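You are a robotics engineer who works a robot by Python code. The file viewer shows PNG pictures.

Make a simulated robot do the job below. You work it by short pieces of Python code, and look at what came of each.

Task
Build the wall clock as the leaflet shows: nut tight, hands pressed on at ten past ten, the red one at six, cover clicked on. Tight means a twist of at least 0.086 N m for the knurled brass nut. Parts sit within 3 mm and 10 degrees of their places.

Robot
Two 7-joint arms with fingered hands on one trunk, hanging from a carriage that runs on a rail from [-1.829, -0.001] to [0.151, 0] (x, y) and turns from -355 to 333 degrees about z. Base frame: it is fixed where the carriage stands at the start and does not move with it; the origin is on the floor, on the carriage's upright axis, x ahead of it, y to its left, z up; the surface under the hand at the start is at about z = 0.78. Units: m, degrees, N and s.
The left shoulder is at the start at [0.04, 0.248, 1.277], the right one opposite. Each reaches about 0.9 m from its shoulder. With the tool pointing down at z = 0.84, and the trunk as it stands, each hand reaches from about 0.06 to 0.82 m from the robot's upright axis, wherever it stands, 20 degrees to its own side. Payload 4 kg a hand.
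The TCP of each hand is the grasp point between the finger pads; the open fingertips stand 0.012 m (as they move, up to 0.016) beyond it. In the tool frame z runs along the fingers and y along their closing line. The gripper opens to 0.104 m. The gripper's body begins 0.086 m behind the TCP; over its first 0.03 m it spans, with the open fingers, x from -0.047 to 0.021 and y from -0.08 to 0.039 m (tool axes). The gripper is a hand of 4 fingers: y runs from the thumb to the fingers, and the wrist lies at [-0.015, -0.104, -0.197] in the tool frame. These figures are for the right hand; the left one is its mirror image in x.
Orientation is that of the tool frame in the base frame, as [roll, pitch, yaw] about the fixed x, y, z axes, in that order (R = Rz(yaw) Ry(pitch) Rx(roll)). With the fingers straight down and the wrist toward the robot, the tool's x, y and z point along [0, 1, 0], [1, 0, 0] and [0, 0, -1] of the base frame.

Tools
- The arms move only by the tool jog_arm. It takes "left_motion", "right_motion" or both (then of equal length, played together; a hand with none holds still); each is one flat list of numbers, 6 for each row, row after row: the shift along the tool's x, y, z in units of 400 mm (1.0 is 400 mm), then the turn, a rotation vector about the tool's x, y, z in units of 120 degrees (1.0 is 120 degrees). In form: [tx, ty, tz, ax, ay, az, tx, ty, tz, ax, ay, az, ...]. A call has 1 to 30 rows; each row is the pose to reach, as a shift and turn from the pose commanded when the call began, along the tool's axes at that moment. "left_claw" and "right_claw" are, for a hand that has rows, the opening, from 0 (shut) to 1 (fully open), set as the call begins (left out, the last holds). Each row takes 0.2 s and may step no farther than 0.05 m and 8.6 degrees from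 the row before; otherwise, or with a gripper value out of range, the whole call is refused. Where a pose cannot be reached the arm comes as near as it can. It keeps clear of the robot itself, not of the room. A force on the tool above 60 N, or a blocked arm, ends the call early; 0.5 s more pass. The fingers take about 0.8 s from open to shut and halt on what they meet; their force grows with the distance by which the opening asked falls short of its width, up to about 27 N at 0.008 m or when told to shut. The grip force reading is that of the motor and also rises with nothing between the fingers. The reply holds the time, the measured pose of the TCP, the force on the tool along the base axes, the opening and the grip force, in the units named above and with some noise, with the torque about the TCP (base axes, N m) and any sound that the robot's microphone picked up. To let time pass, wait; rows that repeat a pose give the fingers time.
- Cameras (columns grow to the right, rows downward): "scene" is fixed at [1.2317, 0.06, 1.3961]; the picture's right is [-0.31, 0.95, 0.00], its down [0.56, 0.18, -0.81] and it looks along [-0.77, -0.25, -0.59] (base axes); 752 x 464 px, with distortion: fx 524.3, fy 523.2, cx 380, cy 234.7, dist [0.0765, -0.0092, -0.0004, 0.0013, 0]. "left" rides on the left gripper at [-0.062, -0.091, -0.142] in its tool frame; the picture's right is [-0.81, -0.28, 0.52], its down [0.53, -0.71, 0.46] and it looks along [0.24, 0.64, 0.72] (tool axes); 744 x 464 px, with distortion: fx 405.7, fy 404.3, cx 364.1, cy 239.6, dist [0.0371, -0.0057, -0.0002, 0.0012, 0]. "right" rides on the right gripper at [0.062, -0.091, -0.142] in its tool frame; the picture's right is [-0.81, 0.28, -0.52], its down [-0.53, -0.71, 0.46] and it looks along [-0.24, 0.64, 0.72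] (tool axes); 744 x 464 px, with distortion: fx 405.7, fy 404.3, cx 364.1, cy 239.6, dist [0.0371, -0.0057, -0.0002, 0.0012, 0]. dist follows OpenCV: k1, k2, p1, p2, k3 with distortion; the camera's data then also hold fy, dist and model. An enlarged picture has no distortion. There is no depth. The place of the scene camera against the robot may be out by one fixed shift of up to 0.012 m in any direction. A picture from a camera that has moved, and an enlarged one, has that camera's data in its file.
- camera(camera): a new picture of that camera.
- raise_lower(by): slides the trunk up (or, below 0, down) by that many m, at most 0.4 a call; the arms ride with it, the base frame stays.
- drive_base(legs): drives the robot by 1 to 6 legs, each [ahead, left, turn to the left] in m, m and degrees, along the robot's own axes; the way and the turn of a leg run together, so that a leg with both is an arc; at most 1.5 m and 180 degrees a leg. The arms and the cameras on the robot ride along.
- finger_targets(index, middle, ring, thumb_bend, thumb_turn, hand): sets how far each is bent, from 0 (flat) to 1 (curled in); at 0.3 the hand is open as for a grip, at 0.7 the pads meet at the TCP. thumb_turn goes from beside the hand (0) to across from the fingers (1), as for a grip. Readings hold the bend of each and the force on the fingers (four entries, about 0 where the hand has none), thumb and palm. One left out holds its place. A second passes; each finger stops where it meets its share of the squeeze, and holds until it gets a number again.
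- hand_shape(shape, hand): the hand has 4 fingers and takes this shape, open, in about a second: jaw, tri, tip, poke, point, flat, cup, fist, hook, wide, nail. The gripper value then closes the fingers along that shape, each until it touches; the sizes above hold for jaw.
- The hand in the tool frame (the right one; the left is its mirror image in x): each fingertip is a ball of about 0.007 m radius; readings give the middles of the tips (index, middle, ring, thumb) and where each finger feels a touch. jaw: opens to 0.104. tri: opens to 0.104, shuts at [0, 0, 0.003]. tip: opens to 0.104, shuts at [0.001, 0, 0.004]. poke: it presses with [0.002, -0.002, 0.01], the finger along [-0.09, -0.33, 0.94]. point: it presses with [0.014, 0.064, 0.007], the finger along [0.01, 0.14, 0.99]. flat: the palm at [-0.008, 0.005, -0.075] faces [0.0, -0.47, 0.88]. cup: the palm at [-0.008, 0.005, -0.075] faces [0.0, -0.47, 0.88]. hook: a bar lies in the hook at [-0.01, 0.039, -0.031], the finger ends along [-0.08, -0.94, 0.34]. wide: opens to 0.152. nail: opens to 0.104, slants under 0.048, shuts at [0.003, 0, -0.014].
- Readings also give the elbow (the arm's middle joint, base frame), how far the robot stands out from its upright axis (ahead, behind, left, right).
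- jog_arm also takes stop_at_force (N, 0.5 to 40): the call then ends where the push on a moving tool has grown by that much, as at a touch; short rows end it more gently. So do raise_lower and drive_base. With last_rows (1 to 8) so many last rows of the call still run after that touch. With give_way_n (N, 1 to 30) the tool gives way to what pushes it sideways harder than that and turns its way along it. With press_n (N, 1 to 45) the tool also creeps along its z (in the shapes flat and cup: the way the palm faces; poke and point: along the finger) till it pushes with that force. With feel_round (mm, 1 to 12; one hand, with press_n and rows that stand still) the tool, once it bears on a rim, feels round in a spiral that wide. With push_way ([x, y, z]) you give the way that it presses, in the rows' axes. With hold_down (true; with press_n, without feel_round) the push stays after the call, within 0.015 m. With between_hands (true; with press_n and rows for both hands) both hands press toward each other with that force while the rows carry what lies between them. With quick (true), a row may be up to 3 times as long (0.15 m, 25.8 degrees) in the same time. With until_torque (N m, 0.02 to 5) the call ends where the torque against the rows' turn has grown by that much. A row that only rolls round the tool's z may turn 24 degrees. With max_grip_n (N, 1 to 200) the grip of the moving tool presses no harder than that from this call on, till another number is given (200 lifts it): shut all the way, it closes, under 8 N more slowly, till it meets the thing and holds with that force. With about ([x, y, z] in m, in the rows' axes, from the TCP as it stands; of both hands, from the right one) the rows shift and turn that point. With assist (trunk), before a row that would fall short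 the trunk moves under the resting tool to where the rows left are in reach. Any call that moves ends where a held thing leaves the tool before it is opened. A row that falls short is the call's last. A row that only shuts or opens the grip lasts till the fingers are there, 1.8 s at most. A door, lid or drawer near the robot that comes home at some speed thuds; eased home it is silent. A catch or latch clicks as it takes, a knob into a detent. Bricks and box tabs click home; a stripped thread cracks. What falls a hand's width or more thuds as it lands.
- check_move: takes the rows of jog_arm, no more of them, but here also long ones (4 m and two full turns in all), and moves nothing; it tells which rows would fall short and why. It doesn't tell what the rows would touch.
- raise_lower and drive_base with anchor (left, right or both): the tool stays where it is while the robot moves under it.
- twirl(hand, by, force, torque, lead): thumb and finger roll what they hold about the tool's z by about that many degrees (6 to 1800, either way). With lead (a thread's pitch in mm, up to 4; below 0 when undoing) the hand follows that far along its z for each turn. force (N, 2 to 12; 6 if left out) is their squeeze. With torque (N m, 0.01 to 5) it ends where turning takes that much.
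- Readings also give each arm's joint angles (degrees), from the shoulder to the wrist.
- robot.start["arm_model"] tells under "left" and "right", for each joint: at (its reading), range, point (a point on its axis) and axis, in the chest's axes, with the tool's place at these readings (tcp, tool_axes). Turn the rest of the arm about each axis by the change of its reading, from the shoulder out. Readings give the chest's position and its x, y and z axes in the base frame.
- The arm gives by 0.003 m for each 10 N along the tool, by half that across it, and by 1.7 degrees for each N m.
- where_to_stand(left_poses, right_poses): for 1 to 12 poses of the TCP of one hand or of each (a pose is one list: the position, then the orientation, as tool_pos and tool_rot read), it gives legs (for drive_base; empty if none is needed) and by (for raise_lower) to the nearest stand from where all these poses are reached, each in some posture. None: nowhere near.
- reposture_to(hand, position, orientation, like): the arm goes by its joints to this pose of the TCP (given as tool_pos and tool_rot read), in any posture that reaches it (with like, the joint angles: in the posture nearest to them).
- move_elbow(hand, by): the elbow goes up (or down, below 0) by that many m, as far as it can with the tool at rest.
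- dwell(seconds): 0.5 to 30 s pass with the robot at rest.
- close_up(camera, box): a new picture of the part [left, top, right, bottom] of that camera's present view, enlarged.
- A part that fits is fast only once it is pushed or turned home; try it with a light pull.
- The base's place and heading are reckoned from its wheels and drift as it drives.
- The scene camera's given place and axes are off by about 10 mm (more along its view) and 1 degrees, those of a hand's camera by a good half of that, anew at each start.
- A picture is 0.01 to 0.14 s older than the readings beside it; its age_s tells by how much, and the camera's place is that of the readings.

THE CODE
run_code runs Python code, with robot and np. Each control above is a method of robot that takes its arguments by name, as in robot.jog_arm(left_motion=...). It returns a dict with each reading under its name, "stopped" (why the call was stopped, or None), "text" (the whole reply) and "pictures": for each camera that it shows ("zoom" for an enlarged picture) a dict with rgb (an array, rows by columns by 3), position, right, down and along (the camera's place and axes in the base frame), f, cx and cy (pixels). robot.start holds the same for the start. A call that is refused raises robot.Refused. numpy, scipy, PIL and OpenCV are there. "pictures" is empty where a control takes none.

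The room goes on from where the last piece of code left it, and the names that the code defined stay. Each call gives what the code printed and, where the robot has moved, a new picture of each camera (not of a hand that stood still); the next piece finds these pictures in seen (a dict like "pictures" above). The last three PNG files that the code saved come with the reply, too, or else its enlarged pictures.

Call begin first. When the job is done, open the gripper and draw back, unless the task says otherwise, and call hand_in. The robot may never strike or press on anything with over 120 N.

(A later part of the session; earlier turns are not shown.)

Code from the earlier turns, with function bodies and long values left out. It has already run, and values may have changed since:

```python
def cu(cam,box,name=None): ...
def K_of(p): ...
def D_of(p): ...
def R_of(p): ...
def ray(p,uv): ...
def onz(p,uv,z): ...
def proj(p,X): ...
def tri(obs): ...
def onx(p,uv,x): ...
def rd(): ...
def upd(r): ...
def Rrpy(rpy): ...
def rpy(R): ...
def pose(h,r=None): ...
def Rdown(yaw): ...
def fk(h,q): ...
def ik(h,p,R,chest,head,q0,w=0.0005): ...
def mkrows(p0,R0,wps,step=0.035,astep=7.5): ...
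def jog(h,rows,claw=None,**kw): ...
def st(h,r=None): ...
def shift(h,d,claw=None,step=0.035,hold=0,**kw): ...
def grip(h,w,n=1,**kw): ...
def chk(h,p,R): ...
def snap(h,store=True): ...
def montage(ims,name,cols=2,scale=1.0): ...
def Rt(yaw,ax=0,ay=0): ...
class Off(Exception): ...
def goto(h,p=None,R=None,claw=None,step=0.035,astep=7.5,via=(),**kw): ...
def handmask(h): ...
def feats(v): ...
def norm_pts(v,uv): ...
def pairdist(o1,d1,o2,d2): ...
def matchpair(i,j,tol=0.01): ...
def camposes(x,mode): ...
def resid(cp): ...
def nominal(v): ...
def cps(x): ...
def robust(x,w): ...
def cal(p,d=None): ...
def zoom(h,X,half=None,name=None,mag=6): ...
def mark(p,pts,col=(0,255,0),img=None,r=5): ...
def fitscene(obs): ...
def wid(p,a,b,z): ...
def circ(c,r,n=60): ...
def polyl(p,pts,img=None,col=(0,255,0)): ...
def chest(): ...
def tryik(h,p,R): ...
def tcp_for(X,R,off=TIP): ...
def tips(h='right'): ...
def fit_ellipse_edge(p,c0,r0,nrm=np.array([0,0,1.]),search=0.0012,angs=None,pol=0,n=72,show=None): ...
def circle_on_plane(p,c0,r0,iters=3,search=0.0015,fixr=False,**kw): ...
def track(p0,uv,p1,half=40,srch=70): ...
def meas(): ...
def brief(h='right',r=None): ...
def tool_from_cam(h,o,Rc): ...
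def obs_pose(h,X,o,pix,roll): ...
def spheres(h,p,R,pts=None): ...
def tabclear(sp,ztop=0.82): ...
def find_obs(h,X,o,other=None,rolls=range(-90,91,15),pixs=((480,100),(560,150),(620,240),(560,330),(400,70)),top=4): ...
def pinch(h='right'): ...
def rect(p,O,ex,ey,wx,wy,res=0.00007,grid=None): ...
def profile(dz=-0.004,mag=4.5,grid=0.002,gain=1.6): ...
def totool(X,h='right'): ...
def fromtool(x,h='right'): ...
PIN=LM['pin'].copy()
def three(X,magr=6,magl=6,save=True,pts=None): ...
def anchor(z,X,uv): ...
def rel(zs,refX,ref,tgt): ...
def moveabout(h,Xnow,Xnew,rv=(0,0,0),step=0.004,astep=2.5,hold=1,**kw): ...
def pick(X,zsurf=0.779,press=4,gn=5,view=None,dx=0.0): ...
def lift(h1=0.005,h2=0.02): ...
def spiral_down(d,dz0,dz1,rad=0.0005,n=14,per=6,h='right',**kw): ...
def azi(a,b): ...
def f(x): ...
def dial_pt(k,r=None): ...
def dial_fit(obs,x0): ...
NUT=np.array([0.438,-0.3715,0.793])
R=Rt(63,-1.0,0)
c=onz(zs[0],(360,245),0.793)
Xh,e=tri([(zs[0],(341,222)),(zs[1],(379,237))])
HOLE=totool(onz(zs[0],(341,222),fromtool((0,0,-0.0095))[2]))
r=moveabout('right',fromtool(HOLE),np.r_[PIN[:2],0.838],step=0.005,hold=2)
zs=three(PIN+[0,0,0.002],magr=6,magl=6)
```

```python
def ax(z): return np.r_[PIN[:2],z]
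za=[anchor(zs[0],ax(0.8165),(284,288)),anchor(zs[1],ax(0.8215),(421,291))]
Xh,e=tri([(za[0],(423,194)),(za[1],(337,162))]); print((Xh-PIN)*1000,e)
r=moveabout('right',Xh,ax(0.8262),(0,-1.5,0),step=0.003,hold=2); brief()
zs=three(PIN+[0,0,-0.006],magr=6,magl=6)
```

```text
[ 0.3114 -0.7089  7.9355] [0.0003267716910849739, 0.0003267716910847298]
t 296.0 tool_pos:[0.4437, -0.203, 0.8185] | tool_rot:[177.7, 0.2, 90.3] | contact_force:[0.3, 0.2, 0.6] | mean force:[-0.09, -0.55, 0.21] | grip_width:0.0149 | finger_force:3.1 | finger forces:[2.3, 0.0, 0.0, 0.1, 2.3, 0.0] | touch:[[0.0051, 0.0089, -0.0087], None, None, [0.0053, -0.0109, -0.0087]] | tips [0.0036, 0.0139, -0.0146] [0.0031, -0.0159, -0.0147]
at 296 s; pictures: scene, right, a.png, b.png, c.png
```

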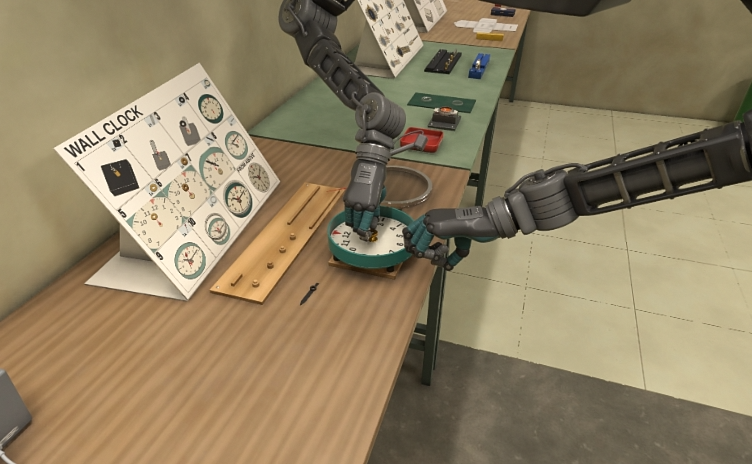

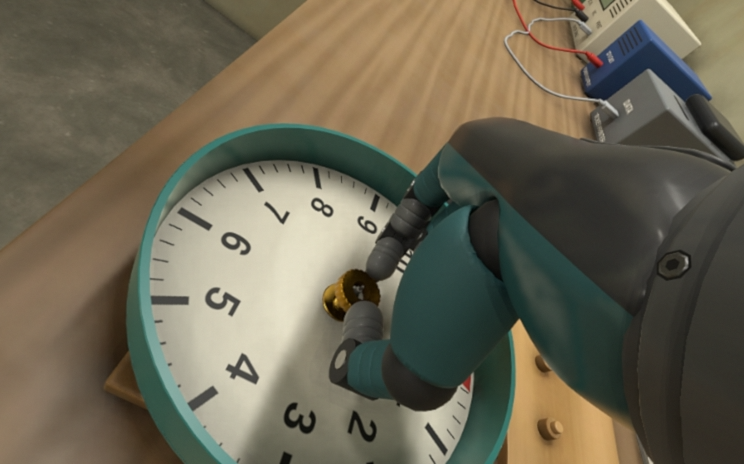

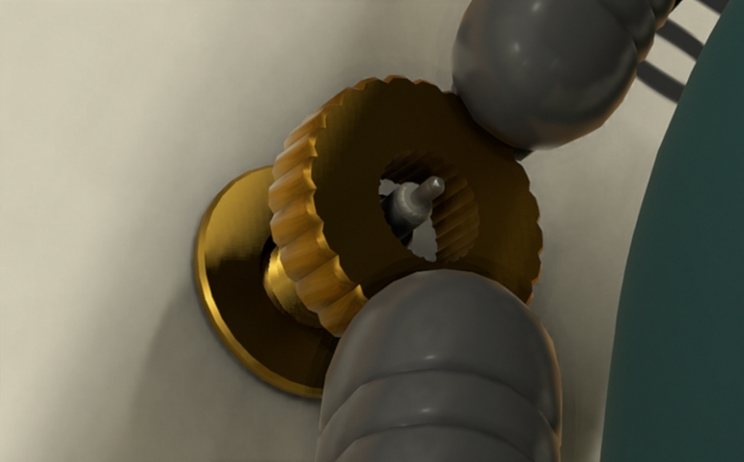

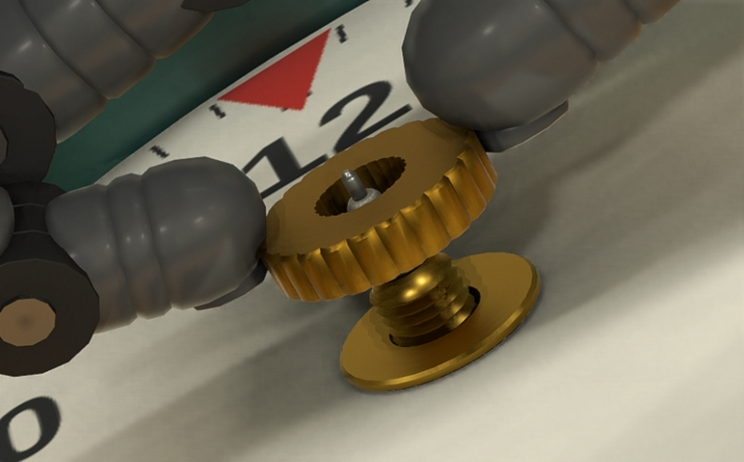

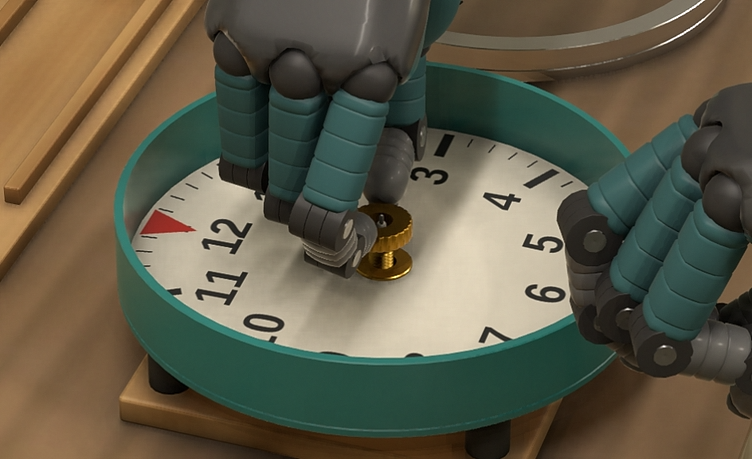

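```python
Xh=rel(zs[:2],PIN,[(436,184),(348,174)],[(429,206),(361,187)])
d=PIN-Xh
r=spiral_down(d,-0.003,-0.0075,rad=0.0004,n=12,stop_at_force=2.5); upd(robot.dwell(seconds=0.5)); brief()
zs=three(PIN+[0,0,-0.009],magr=6,magl=6)
```

```text
rel mm [-0.34 -0.9  -2.27] res [0.05 0.05]
STOPPED: stopped in row 5 (right hand): the force on the tool changed by as much as was asked; the commanded pose now lies on the row's line, as far along as the tool got
t 298.0 tool_pos:[0.4411, -0.199, 0.8146] | tool_rot:[177.7, 0.2, 90.3] | contact_force:[-0.7, -0.8, 0.8] | mean force:[0.11, -0.25, 0.72] | grip_width:0.0149 | finger_force:3.5 | finger forces:[2.6, 0.0, 0.0, 0.0, 2.8, 0.0] | touch:[[0.0049, 0.0091, -0.0088], None, None, [0.0055, -0.0109, -0.0094]] | tips [0.0036, 0.0139, -0.0146] [0.0031, -0.0159, -0.0147]
at 298 s; pictures: scene, right, a.png, b.png, c.png
```

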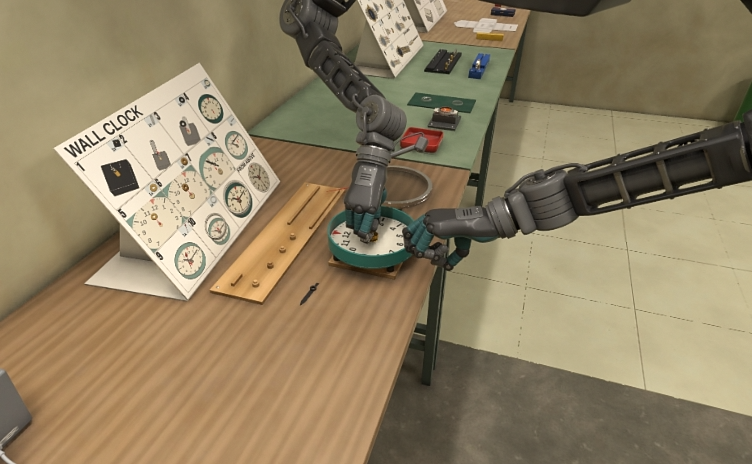

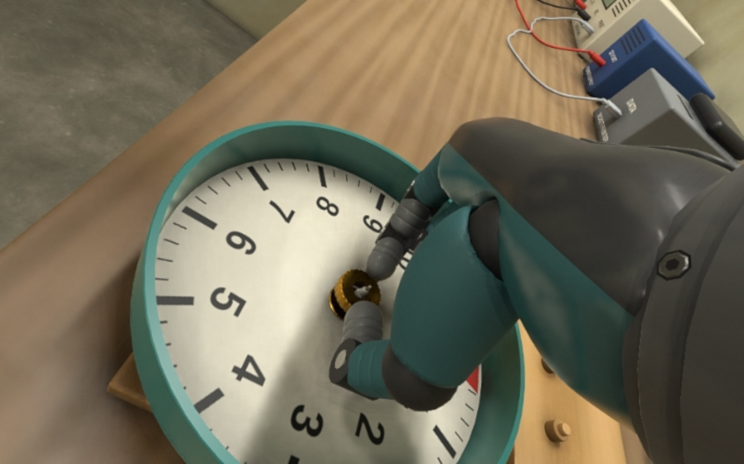

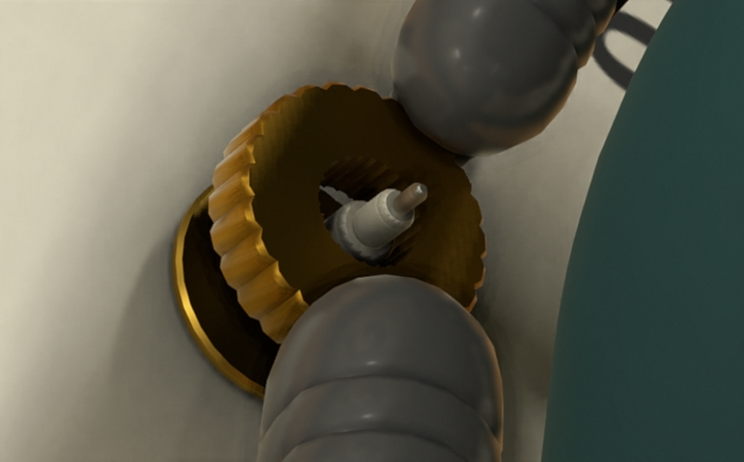

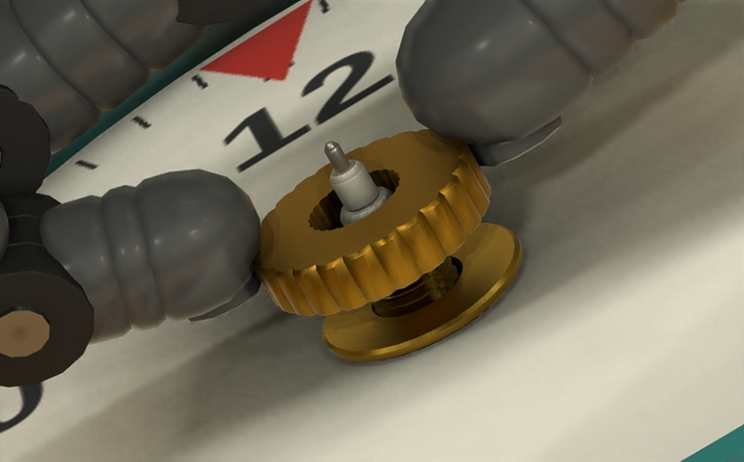

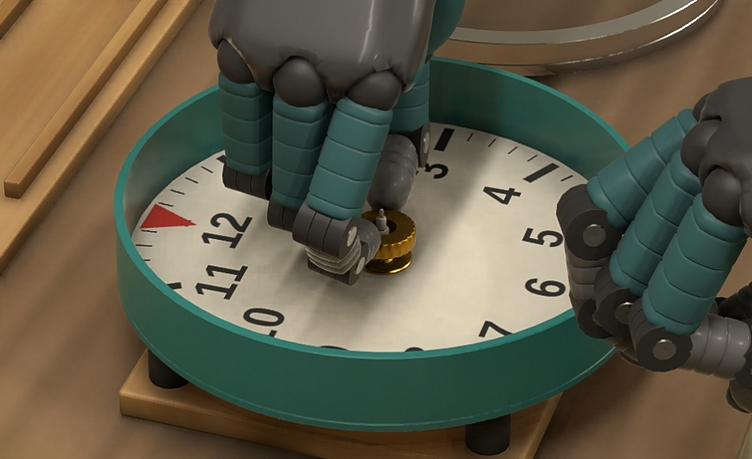

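```python
Xh=rel(zs[:2],PIN,[(419,191),(331,146)],[(368,211),(353,200)])
d=PIN-Xh; d[2]=0
r=shift('right',d,step=0.0005,hold=2); upd(robot.dwell(seconds=0.5)); brief()
zs=three(PIN+[0,0,-0.009],magr=6,magl=6)
```

```text
rel mm [ 0.65  0.89 -5.82] res [0.12 0.12]
t 299.6 tool_pos:[0.4413, -0.2003, 0.815] | tool_rot:[177.7, 0.2, 90.3] | contact_force:[0.2, -0.8, -0.1] | mean force:[-0.13, 0.07, -0.06] | grip_width:0.0148 | finger_force:3.0 | finger forces:[2.4, 0.0, 0.0, 0.1, 2.4, 0.1] | touch:[[0.0057, 0.0086, -0.0097], None, None, [0.0063, -0.0115, -0.0089]] | tips [0.0036, 0.0139, -0.0146] [0.0031, -0.0159, -0.0147]
at 300 s; pictures: scene, a.png, b.png, c.png
```

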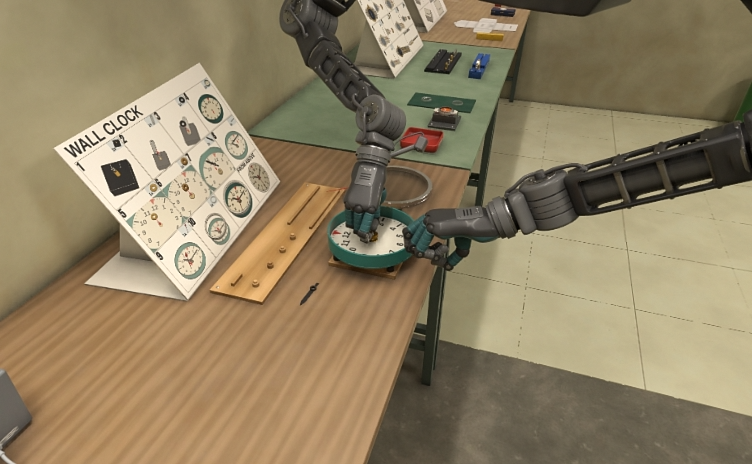

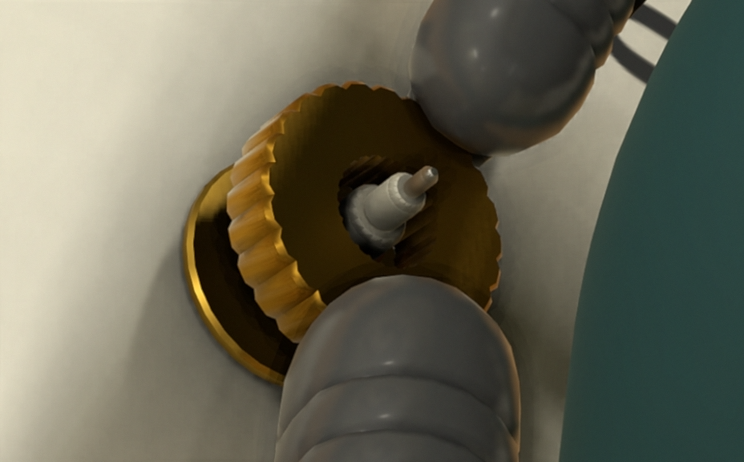

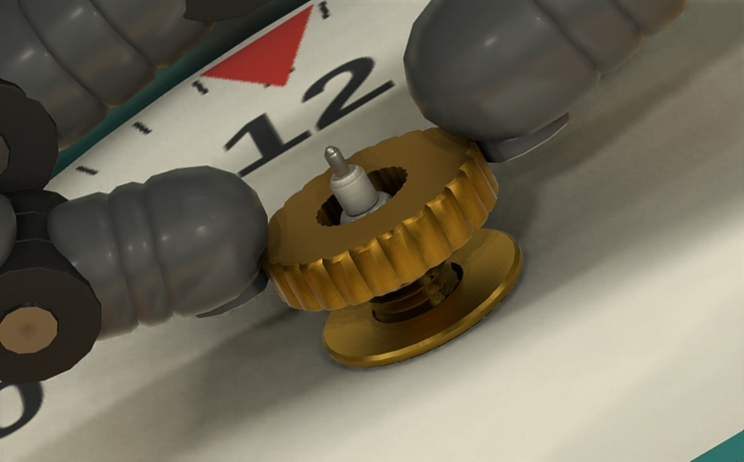

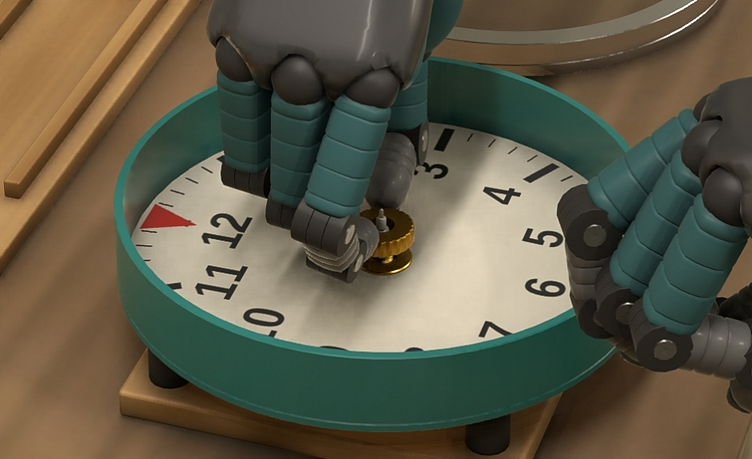

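```python
Xh=rel(zs[:2],PIN,[(431,174),(332,150)],[(388,210),(362,197)])
r=jog('right',[np.zeros(6)]*4,press_n=2.5); brief()
ab=totool(ax(0.822)); print(ab)
def turn_rows(deg,per=6):
    n=int(np.ceil(abs(deg)/per)); p,R=pose('right'); k=R.T@np.array([0,0,-1.])
    return [np.r_[0,0,0,k*deg*(i+1)/n/120] for i in range(n)]
zs=three(PIN+[0,0,-0.009],magr=6,magl=6)
```

```text
rel mm [-0.16 -0.12 -6.01] res [0.01 0.01]
t 300.9 tool_pos:[0.4428, -0.2007, 0.8127] | tool_rot:[177.7, 0.2, 90.3] | contact_force:[-0.9, -1.3, 4.4] | mean force:[-0.55, 0.17, 1.08] | grip_width:0.0138 | finger_force:4.8 | finger forces:[4.1, 0.0, 0.0, 0.1, 5.7, 0.0] | touch:[[0.0043, 0.0083, -0.0082], None, None, [0.0061, -0.0105, -0.0076]] | tips [0.0029, 0.0141, -0.0128] [0.0031, -0.0159, -0.0147]
[ 0.0055 -0.0007 -0.0094]
at 301 s; pictures: scene, right, a.png, b.png, c.png
```

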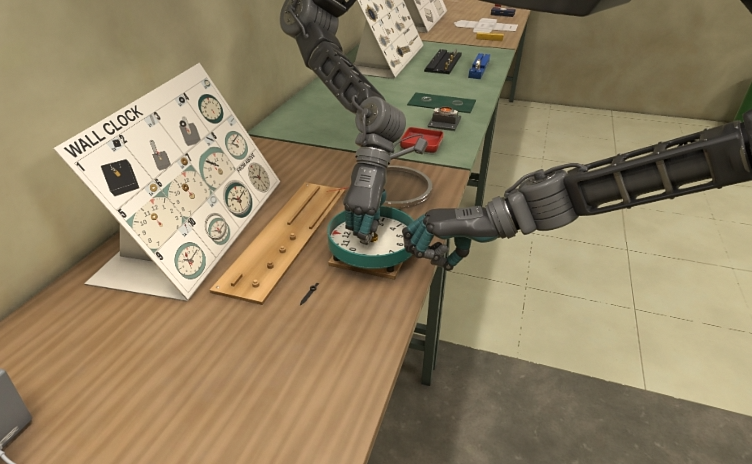

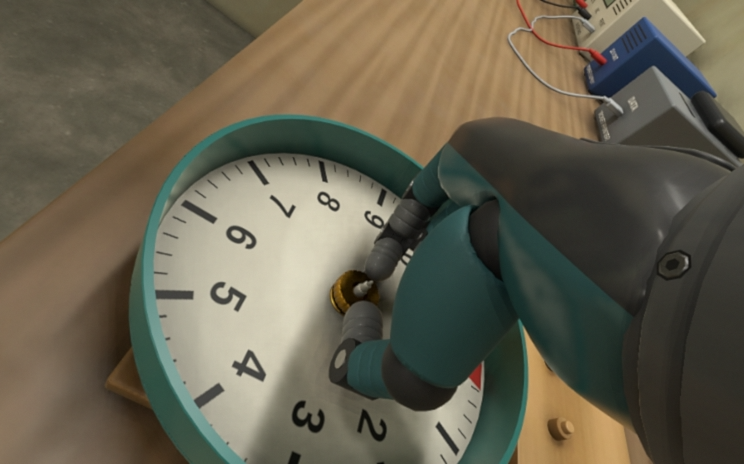

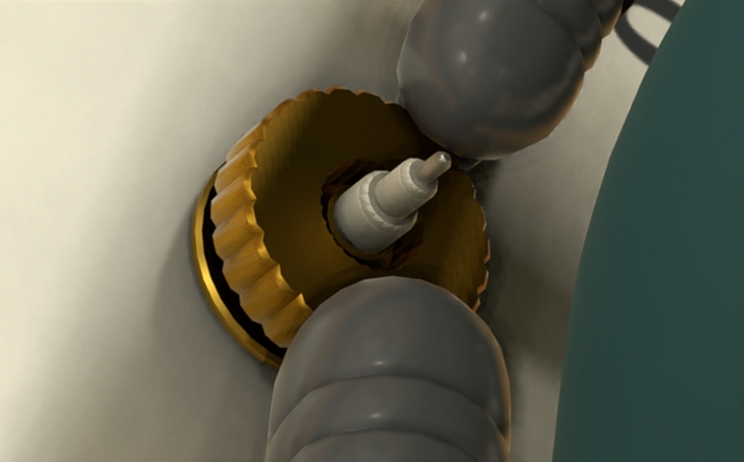

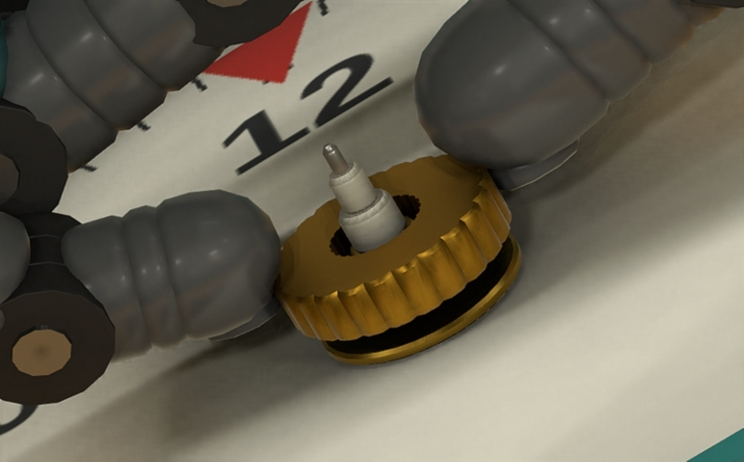

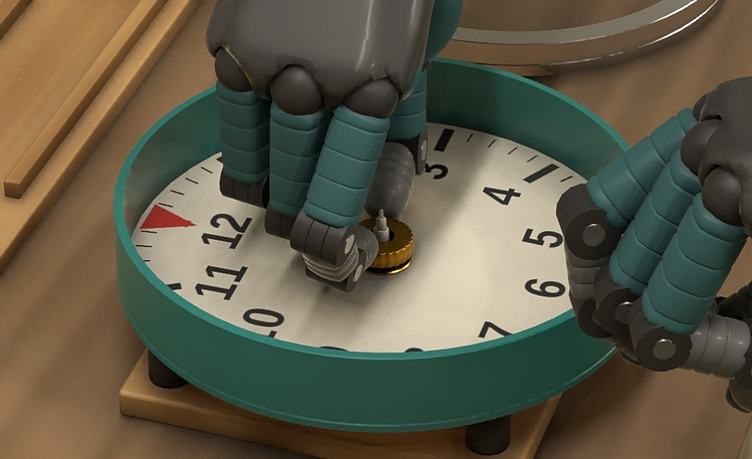

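```python
Xh=rel(zs[:2],PIN,[(443,160),(329,148)],[(372,212),(375,225)])
ab=totool(ax(0.820)); 
r=jog('right',turn_rows(54,6),press_n=2,about=[float(v) for v in ab]); brief(); print(rd()['right_ft_torque'])
upd(robot.dwell(seconds=0.5)); brief()
zs=three(PIN+[0,0,-0.009],magr=6,magl=6)
```

```text
rel mm [ 0.01  0.15 -9.51] res [0.03 0.03]
t 303.3 tool_pos:[0.4368, -0.1999, 0.8125] | tool_rot:[177.6, 0.2, 36.0] | contact_force:[-3.2, -0.9, 3.6] | grip_width:0.0135 | finger_force:5.7 | finger forces:[5.7, 0.1, 0.1, 0.0, 7.9, 0.1] | touch:[[0.0057, 0.0087, -0.0077], None, None, [0.0063, -0.0109, -0.0093]] | tips [0.0029, 0.0141, -0.0128] [0.0021, -0.0165, -0.0152]
[0.07, -0.02, 0.02]
t 303.8 tool_pos:[0.4368, -0.1999, 0.8125] | tool_rot:[177.7, 0.2, 36.0] | contact_force:[-2.1, -0.3, 3.3] | mean force:[-2.39, -0.92, 3.39] | grip_width:0.0135 | finger_force:6.0 | finger forces:[7.2, 0.0, 0.1, 0.0, 8.9, 0.0] | touch:[[0.0059, 0.0093, -0.0073], None, None, [0.006, -0.0108, -0.0088]] | tips [0.0029, 0.0141, -0.0128] [0.0021, -0.0165, -0.0152]
at 304 s; pictures: scene, right, a.png, b.png, c.png
```

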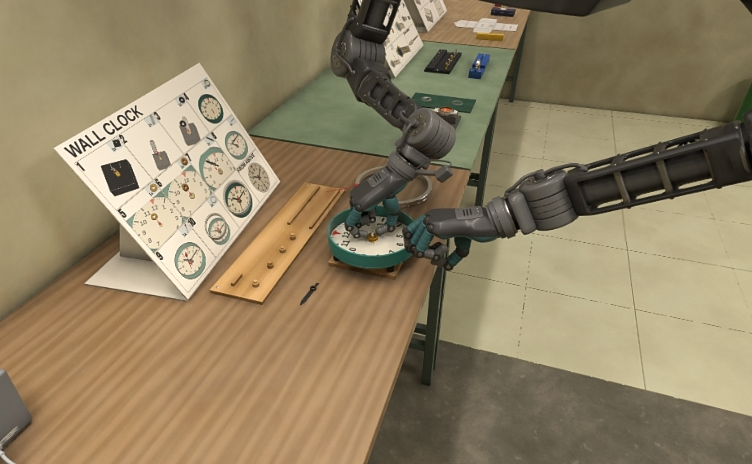

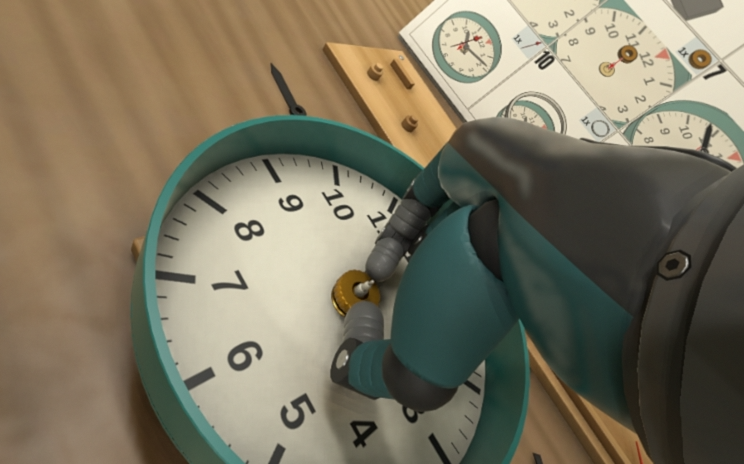

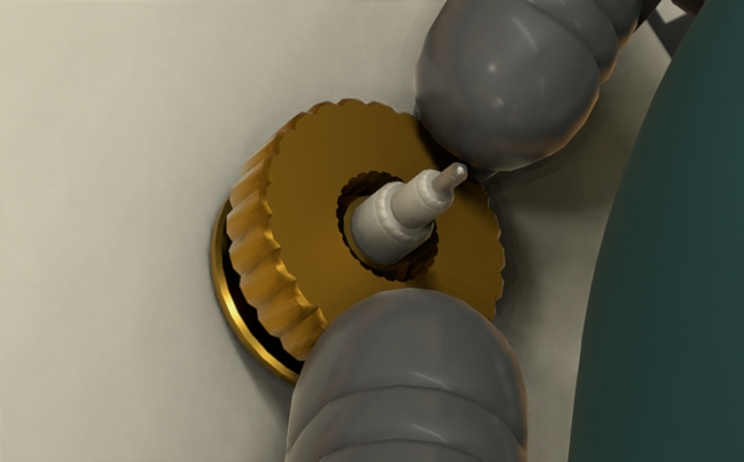

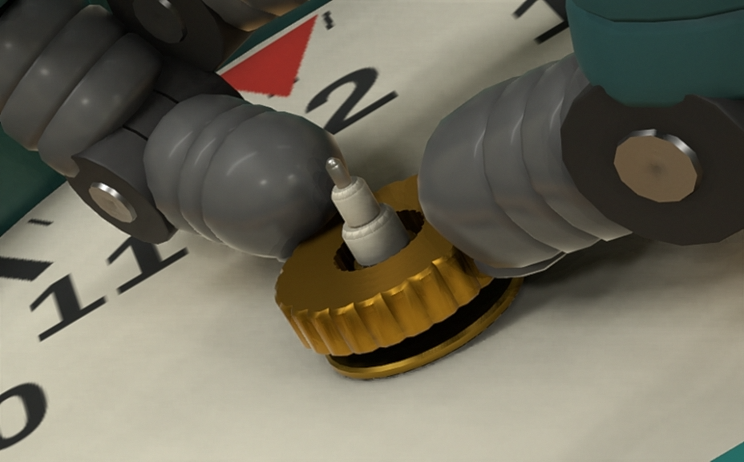

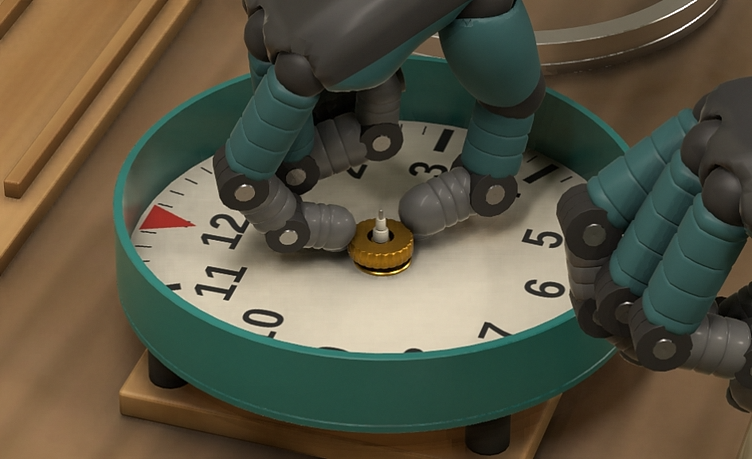

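```python
shift('right',(0,0,0.001),claw=0.027/0.104,hold=3); brief()
R=Rt(90,-1.0,0)
goto('right',tcp_for(ax(0.832),Rt(36,-1,0)),Rt(36,-1,0))
goto('right',tcp_for(ax(0.832),R),R); upd(robot.dwell(seconds=0.5))
zs=three(PIN+[0,0,-0.009],magr=6,magl=6,pts=[pinch(),PIN]); print(pinch())
```

```text
t 305.1 tool_pos:[0.4375, -0.1994, 0.8123] | tool_rot:[177.6, 0.1, 36.2] | contact_force:[-0.2, -0.3, -0.2] | mean force:[-0.18, 0.03, 0.01] | grip_width:0.0268 | finger_force:0.1 | finger forces:[0.1, 0.1, 0.0, 0.0, 0.0, 0.1] | tips [0.0012, 0.0211, -0.0149] [0.0025, -0.0217, -0.0134]
[ 0.4407 -0.194   0.8324]
at 308 s; pictures: scene, right, a.png, b.png, c.png
```

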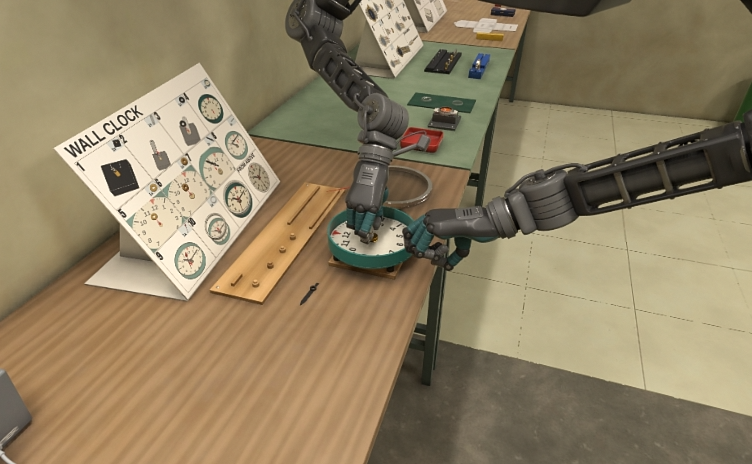

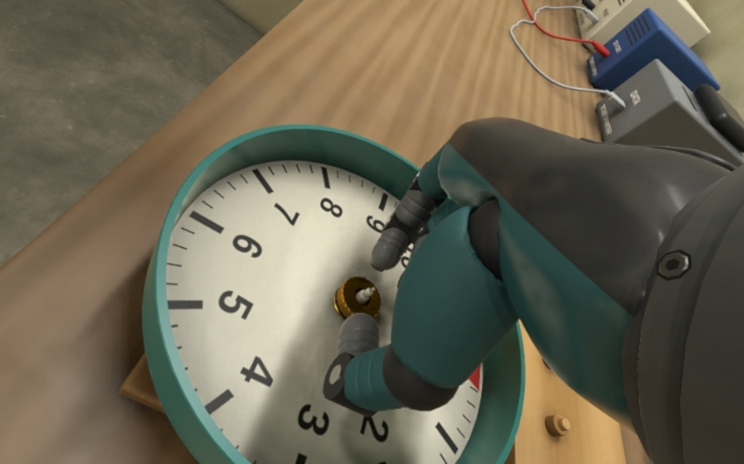

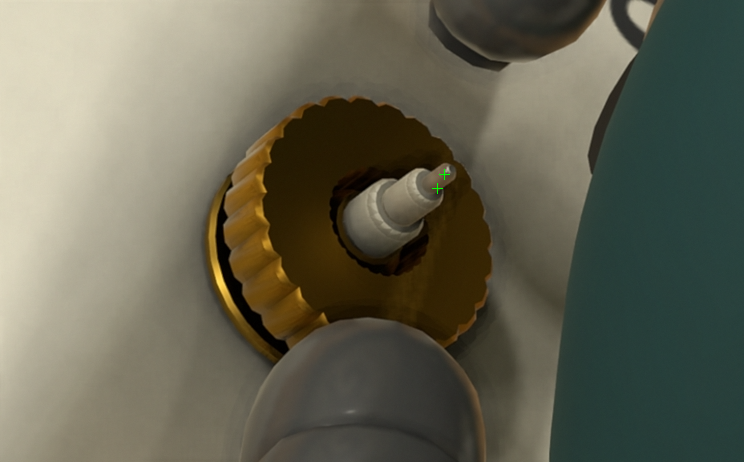

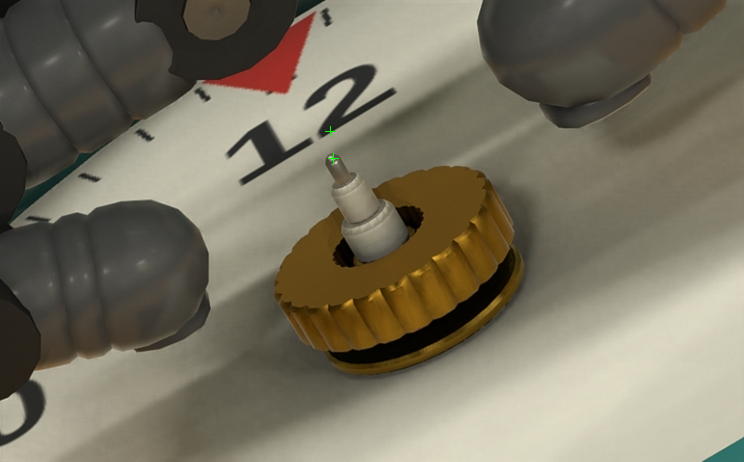

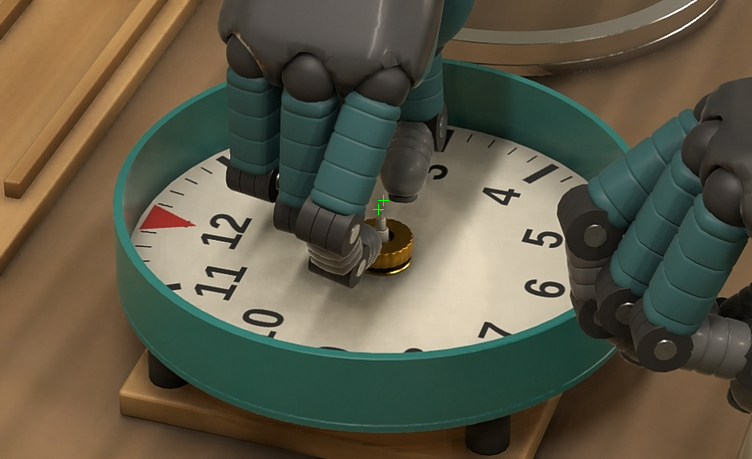

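```python
Xp=onz(zs[0],(448,172),0.8292); print(Xp)
tgt=np.r_[(Xp[:2]+PIN[:2])/2,0.8203]
r=shift('right',tgt-pinch(),step=0.003,hold=1,stop_at_force=2.5); brief(); print(pinch())
z0=zoom('left',ax(0.818))
r=upd(robot.twirl(hand='right',by=180,force=6,torque=0.06)); brief(); print(r['stopped'])
zs=three(ax(0.818),magr=6,magl=6); montage([z0['rgb'],zs[1]['rgb']],'b.png')
```

```text
[ 0.4435 -0.1957  0.8292]
STOPPED: stopped in row 6 (right hand): the force on the tool changed by as much as was asked; the commanded pose now lies on the row's line, as far along as the tool got
t 310.1 tool_pos:[0.4431, -0.1981, 0.805] | tool_rot:[178.8, 0.2, 89.4] | contact_force:[-0.8, 0.0, -0.3] | grip_width:0.0269 | finger_force:0.1 | finger forces:[0.1, 0.1, 0.0, 0.1, 0.0, 0.1] | tips [0.0012, 0.0211, -0.0149] [0.0019, -0.0217, -0.0144]
   >> stopped in row 6 (right hand): the force on the tool changed by as much as was asked; the commanded pose now lies on the row's line, as far along as the tool got
[ 0.4428 -0.195   0.8195]
t 329.4 tool_pos:[0.443, -0.1979, 0.8051] | tool_rot:[178.8, 0.2, 89.4] | contact_force:[0.1, 0.1, 0.6] | mean force:[-0.59, -0.56, 0.19] | grip_width:0.021 | finger_force:0.0 | finger forces:[0.1, 0.1, 0.0, 0.0, 0.1, 0.0] | tips [0.0091, 0.0169, -0.0133] [-0.0035, -0.0197, -0.0151]
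   >> fingers rolled: 178.0
   >> strokes: 8
None
at 329 s; pictures: scene, right, a.png, c.png, b.png
```

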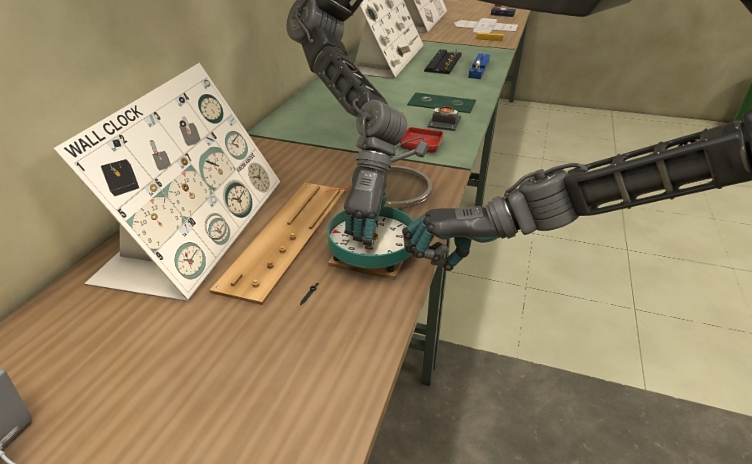

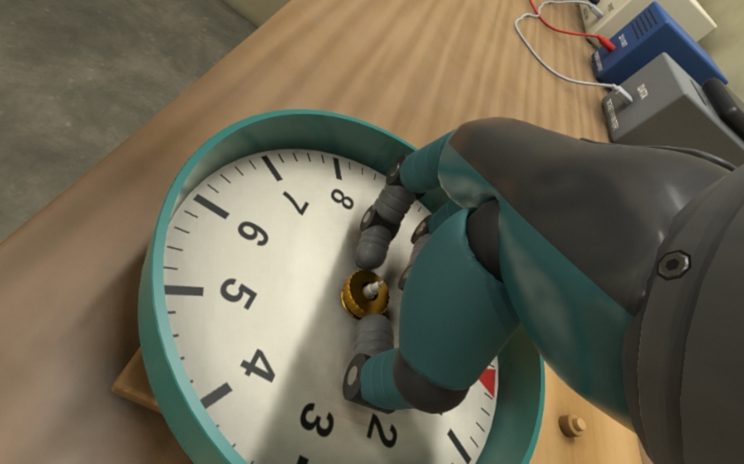

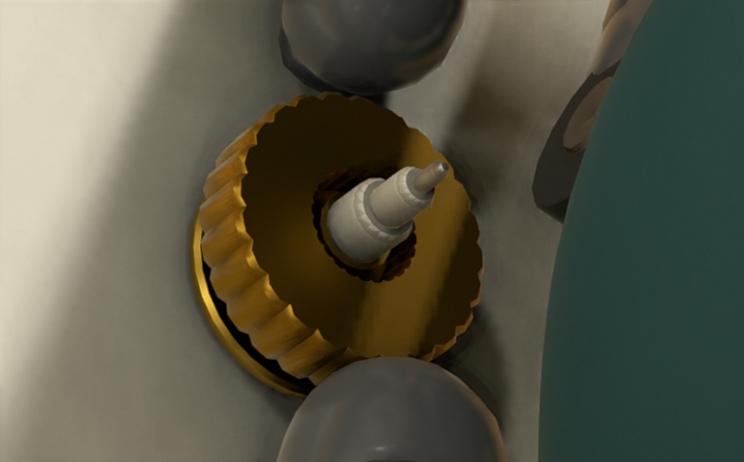

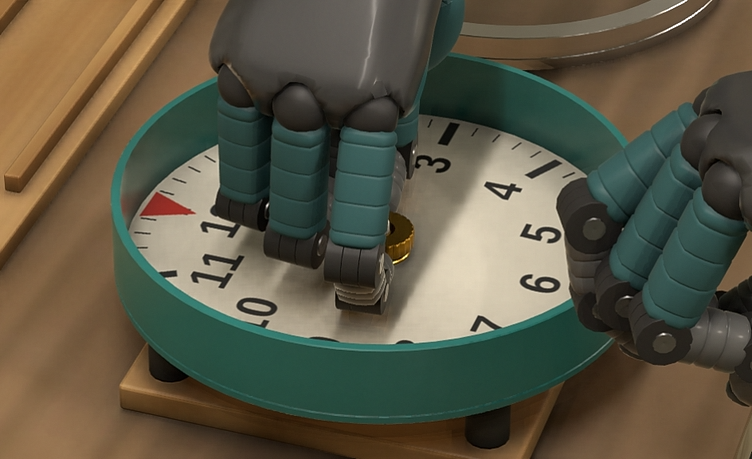

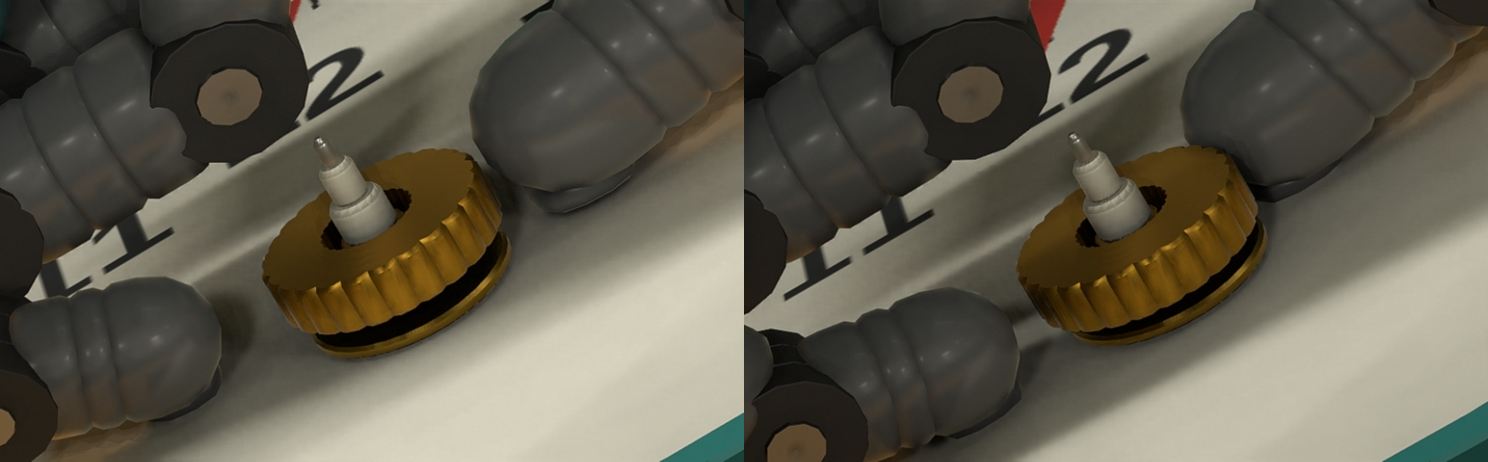

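```python
ims=[]
for i in range(2):
    r=upd(robot.twirl(hand='right',by=260,force=6,torque=0.06)); brief(); print(r['stopped'])
    ims.append(zoom('left',ax(0.818))['rgb'])
    if r['stopped']: break
montage(ims,'b.png'); zoom('scene',ax(0.818),name='c.png')
```

```text
t 381.9 tool_pos:[0.4417, -0.2009, 0.8094] | tool_rot:[179.0, 0.6, 109.5] | contact_force:[0.4, -0.3, 1.2] | grip_width:0.0308 | finger_force:0.1 | finger forces:[0.0, 0.0, 0.0, 0.0, 0.0, 0.0] | tips [0.0027, 0.0218, -0.0143] [0.0023, -0.0229, -0.0144]
   >> fingers rolled: 98.0
   >> strokes: 3
   >> stopped: it turns too hard, or the strokes slip, at about 0.03 N m
it turns too hard, or the strokes slip, at about 0.03 N m
at 382 s; pictures: scene, right, b.png, c.png
```

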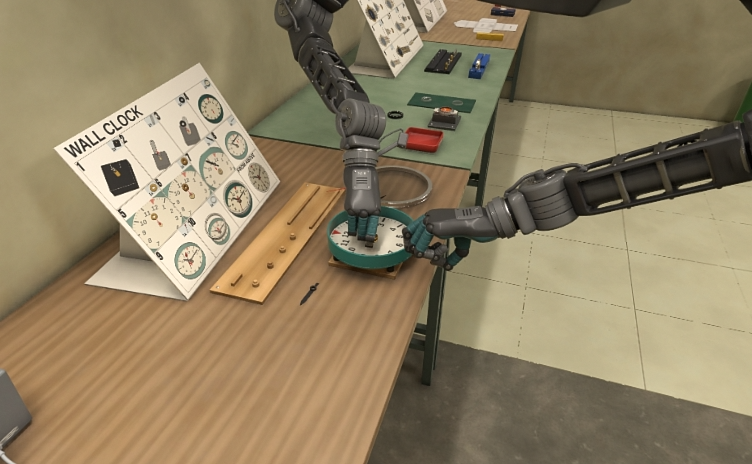

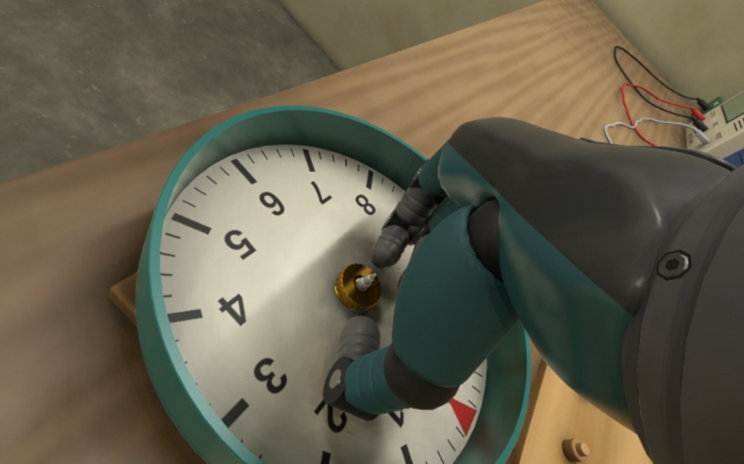

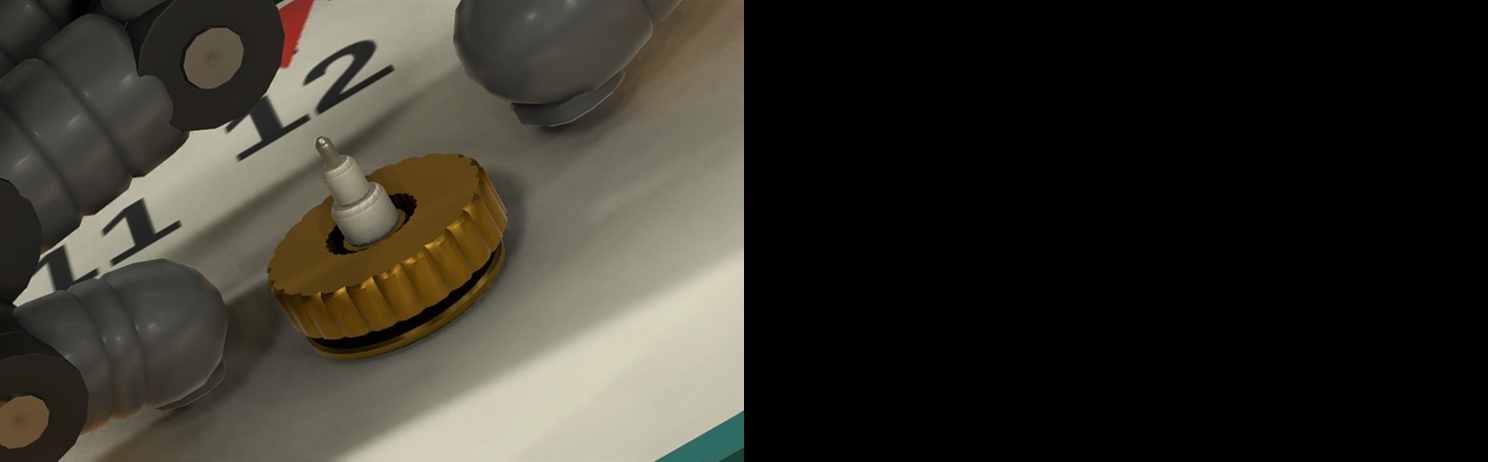

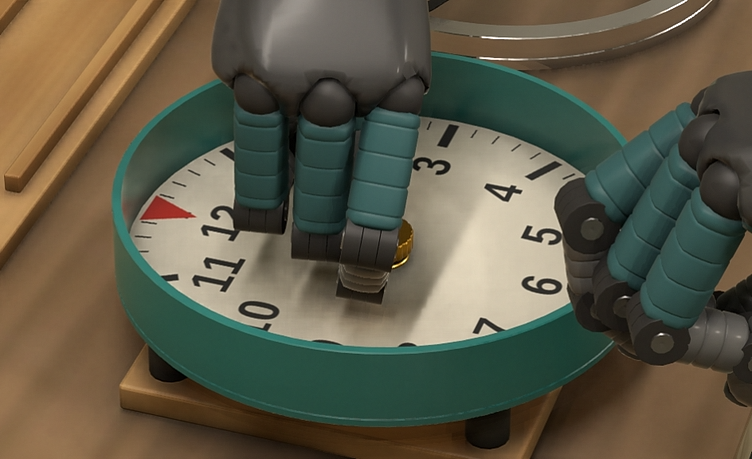

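```python
def pin_now():
    z=zoom('right',PIN); return z
def turn_to(yaw,zp,tilt=-1.0,c=None,astep=7.5,**kw):
    """swing about the shaft to this yaw with the pinch middle at height zp"""
    p,R=pose('right'); y0=np.degrees(np.arctan2(R[1,0],R[0,0])); 
    while y0<-60: y0+=360
    c=AX if c is None else c; P0=pinch(); P1=np.r_[c[:2],zp]
    n=max(2,int(np.ceil(abs(yaw-y0)/astep))); w=[]
    for i in range(1,n+1):
        s=i/n; Ri=Rt(y0+(yaw-y0)*s,tilt,0); w.append((tcp_for(P0+(P1-P0)*min(1,s*3),Ri),Ri))
    w.append(w[-1])
    return jog('right',mkrows(p,R,w,step=0.05,astep=8.5),**kw)
AX=PIN.copy()
shift('right',(0,0,0.002),claw=0.028/0.104)
turn_to(165,0.826); upd(robot.dwell(seconds=0.5)); st('right'); print(pinch())
zs=three(ax(0.82),pts=[pinch(),PIN])
```

```text
right t 385.2 pos [0.444, -0.1962, 0.8098] rot [179.2, -0.4, 165.4] F [-0.28, 0.01, -0.19] w 0.0281 gf 0.0 ff [0.1, 0.1, 0.1, 0.1, 0.0, 0.1] q [64.1, 31.6, -112.9, 93.2, 101.0, -29.6, -60.2]
[ 0.4411 -0.1957  0.8243]
at 385 s; pictures: scene, right, a.png, b.png, c.png
```

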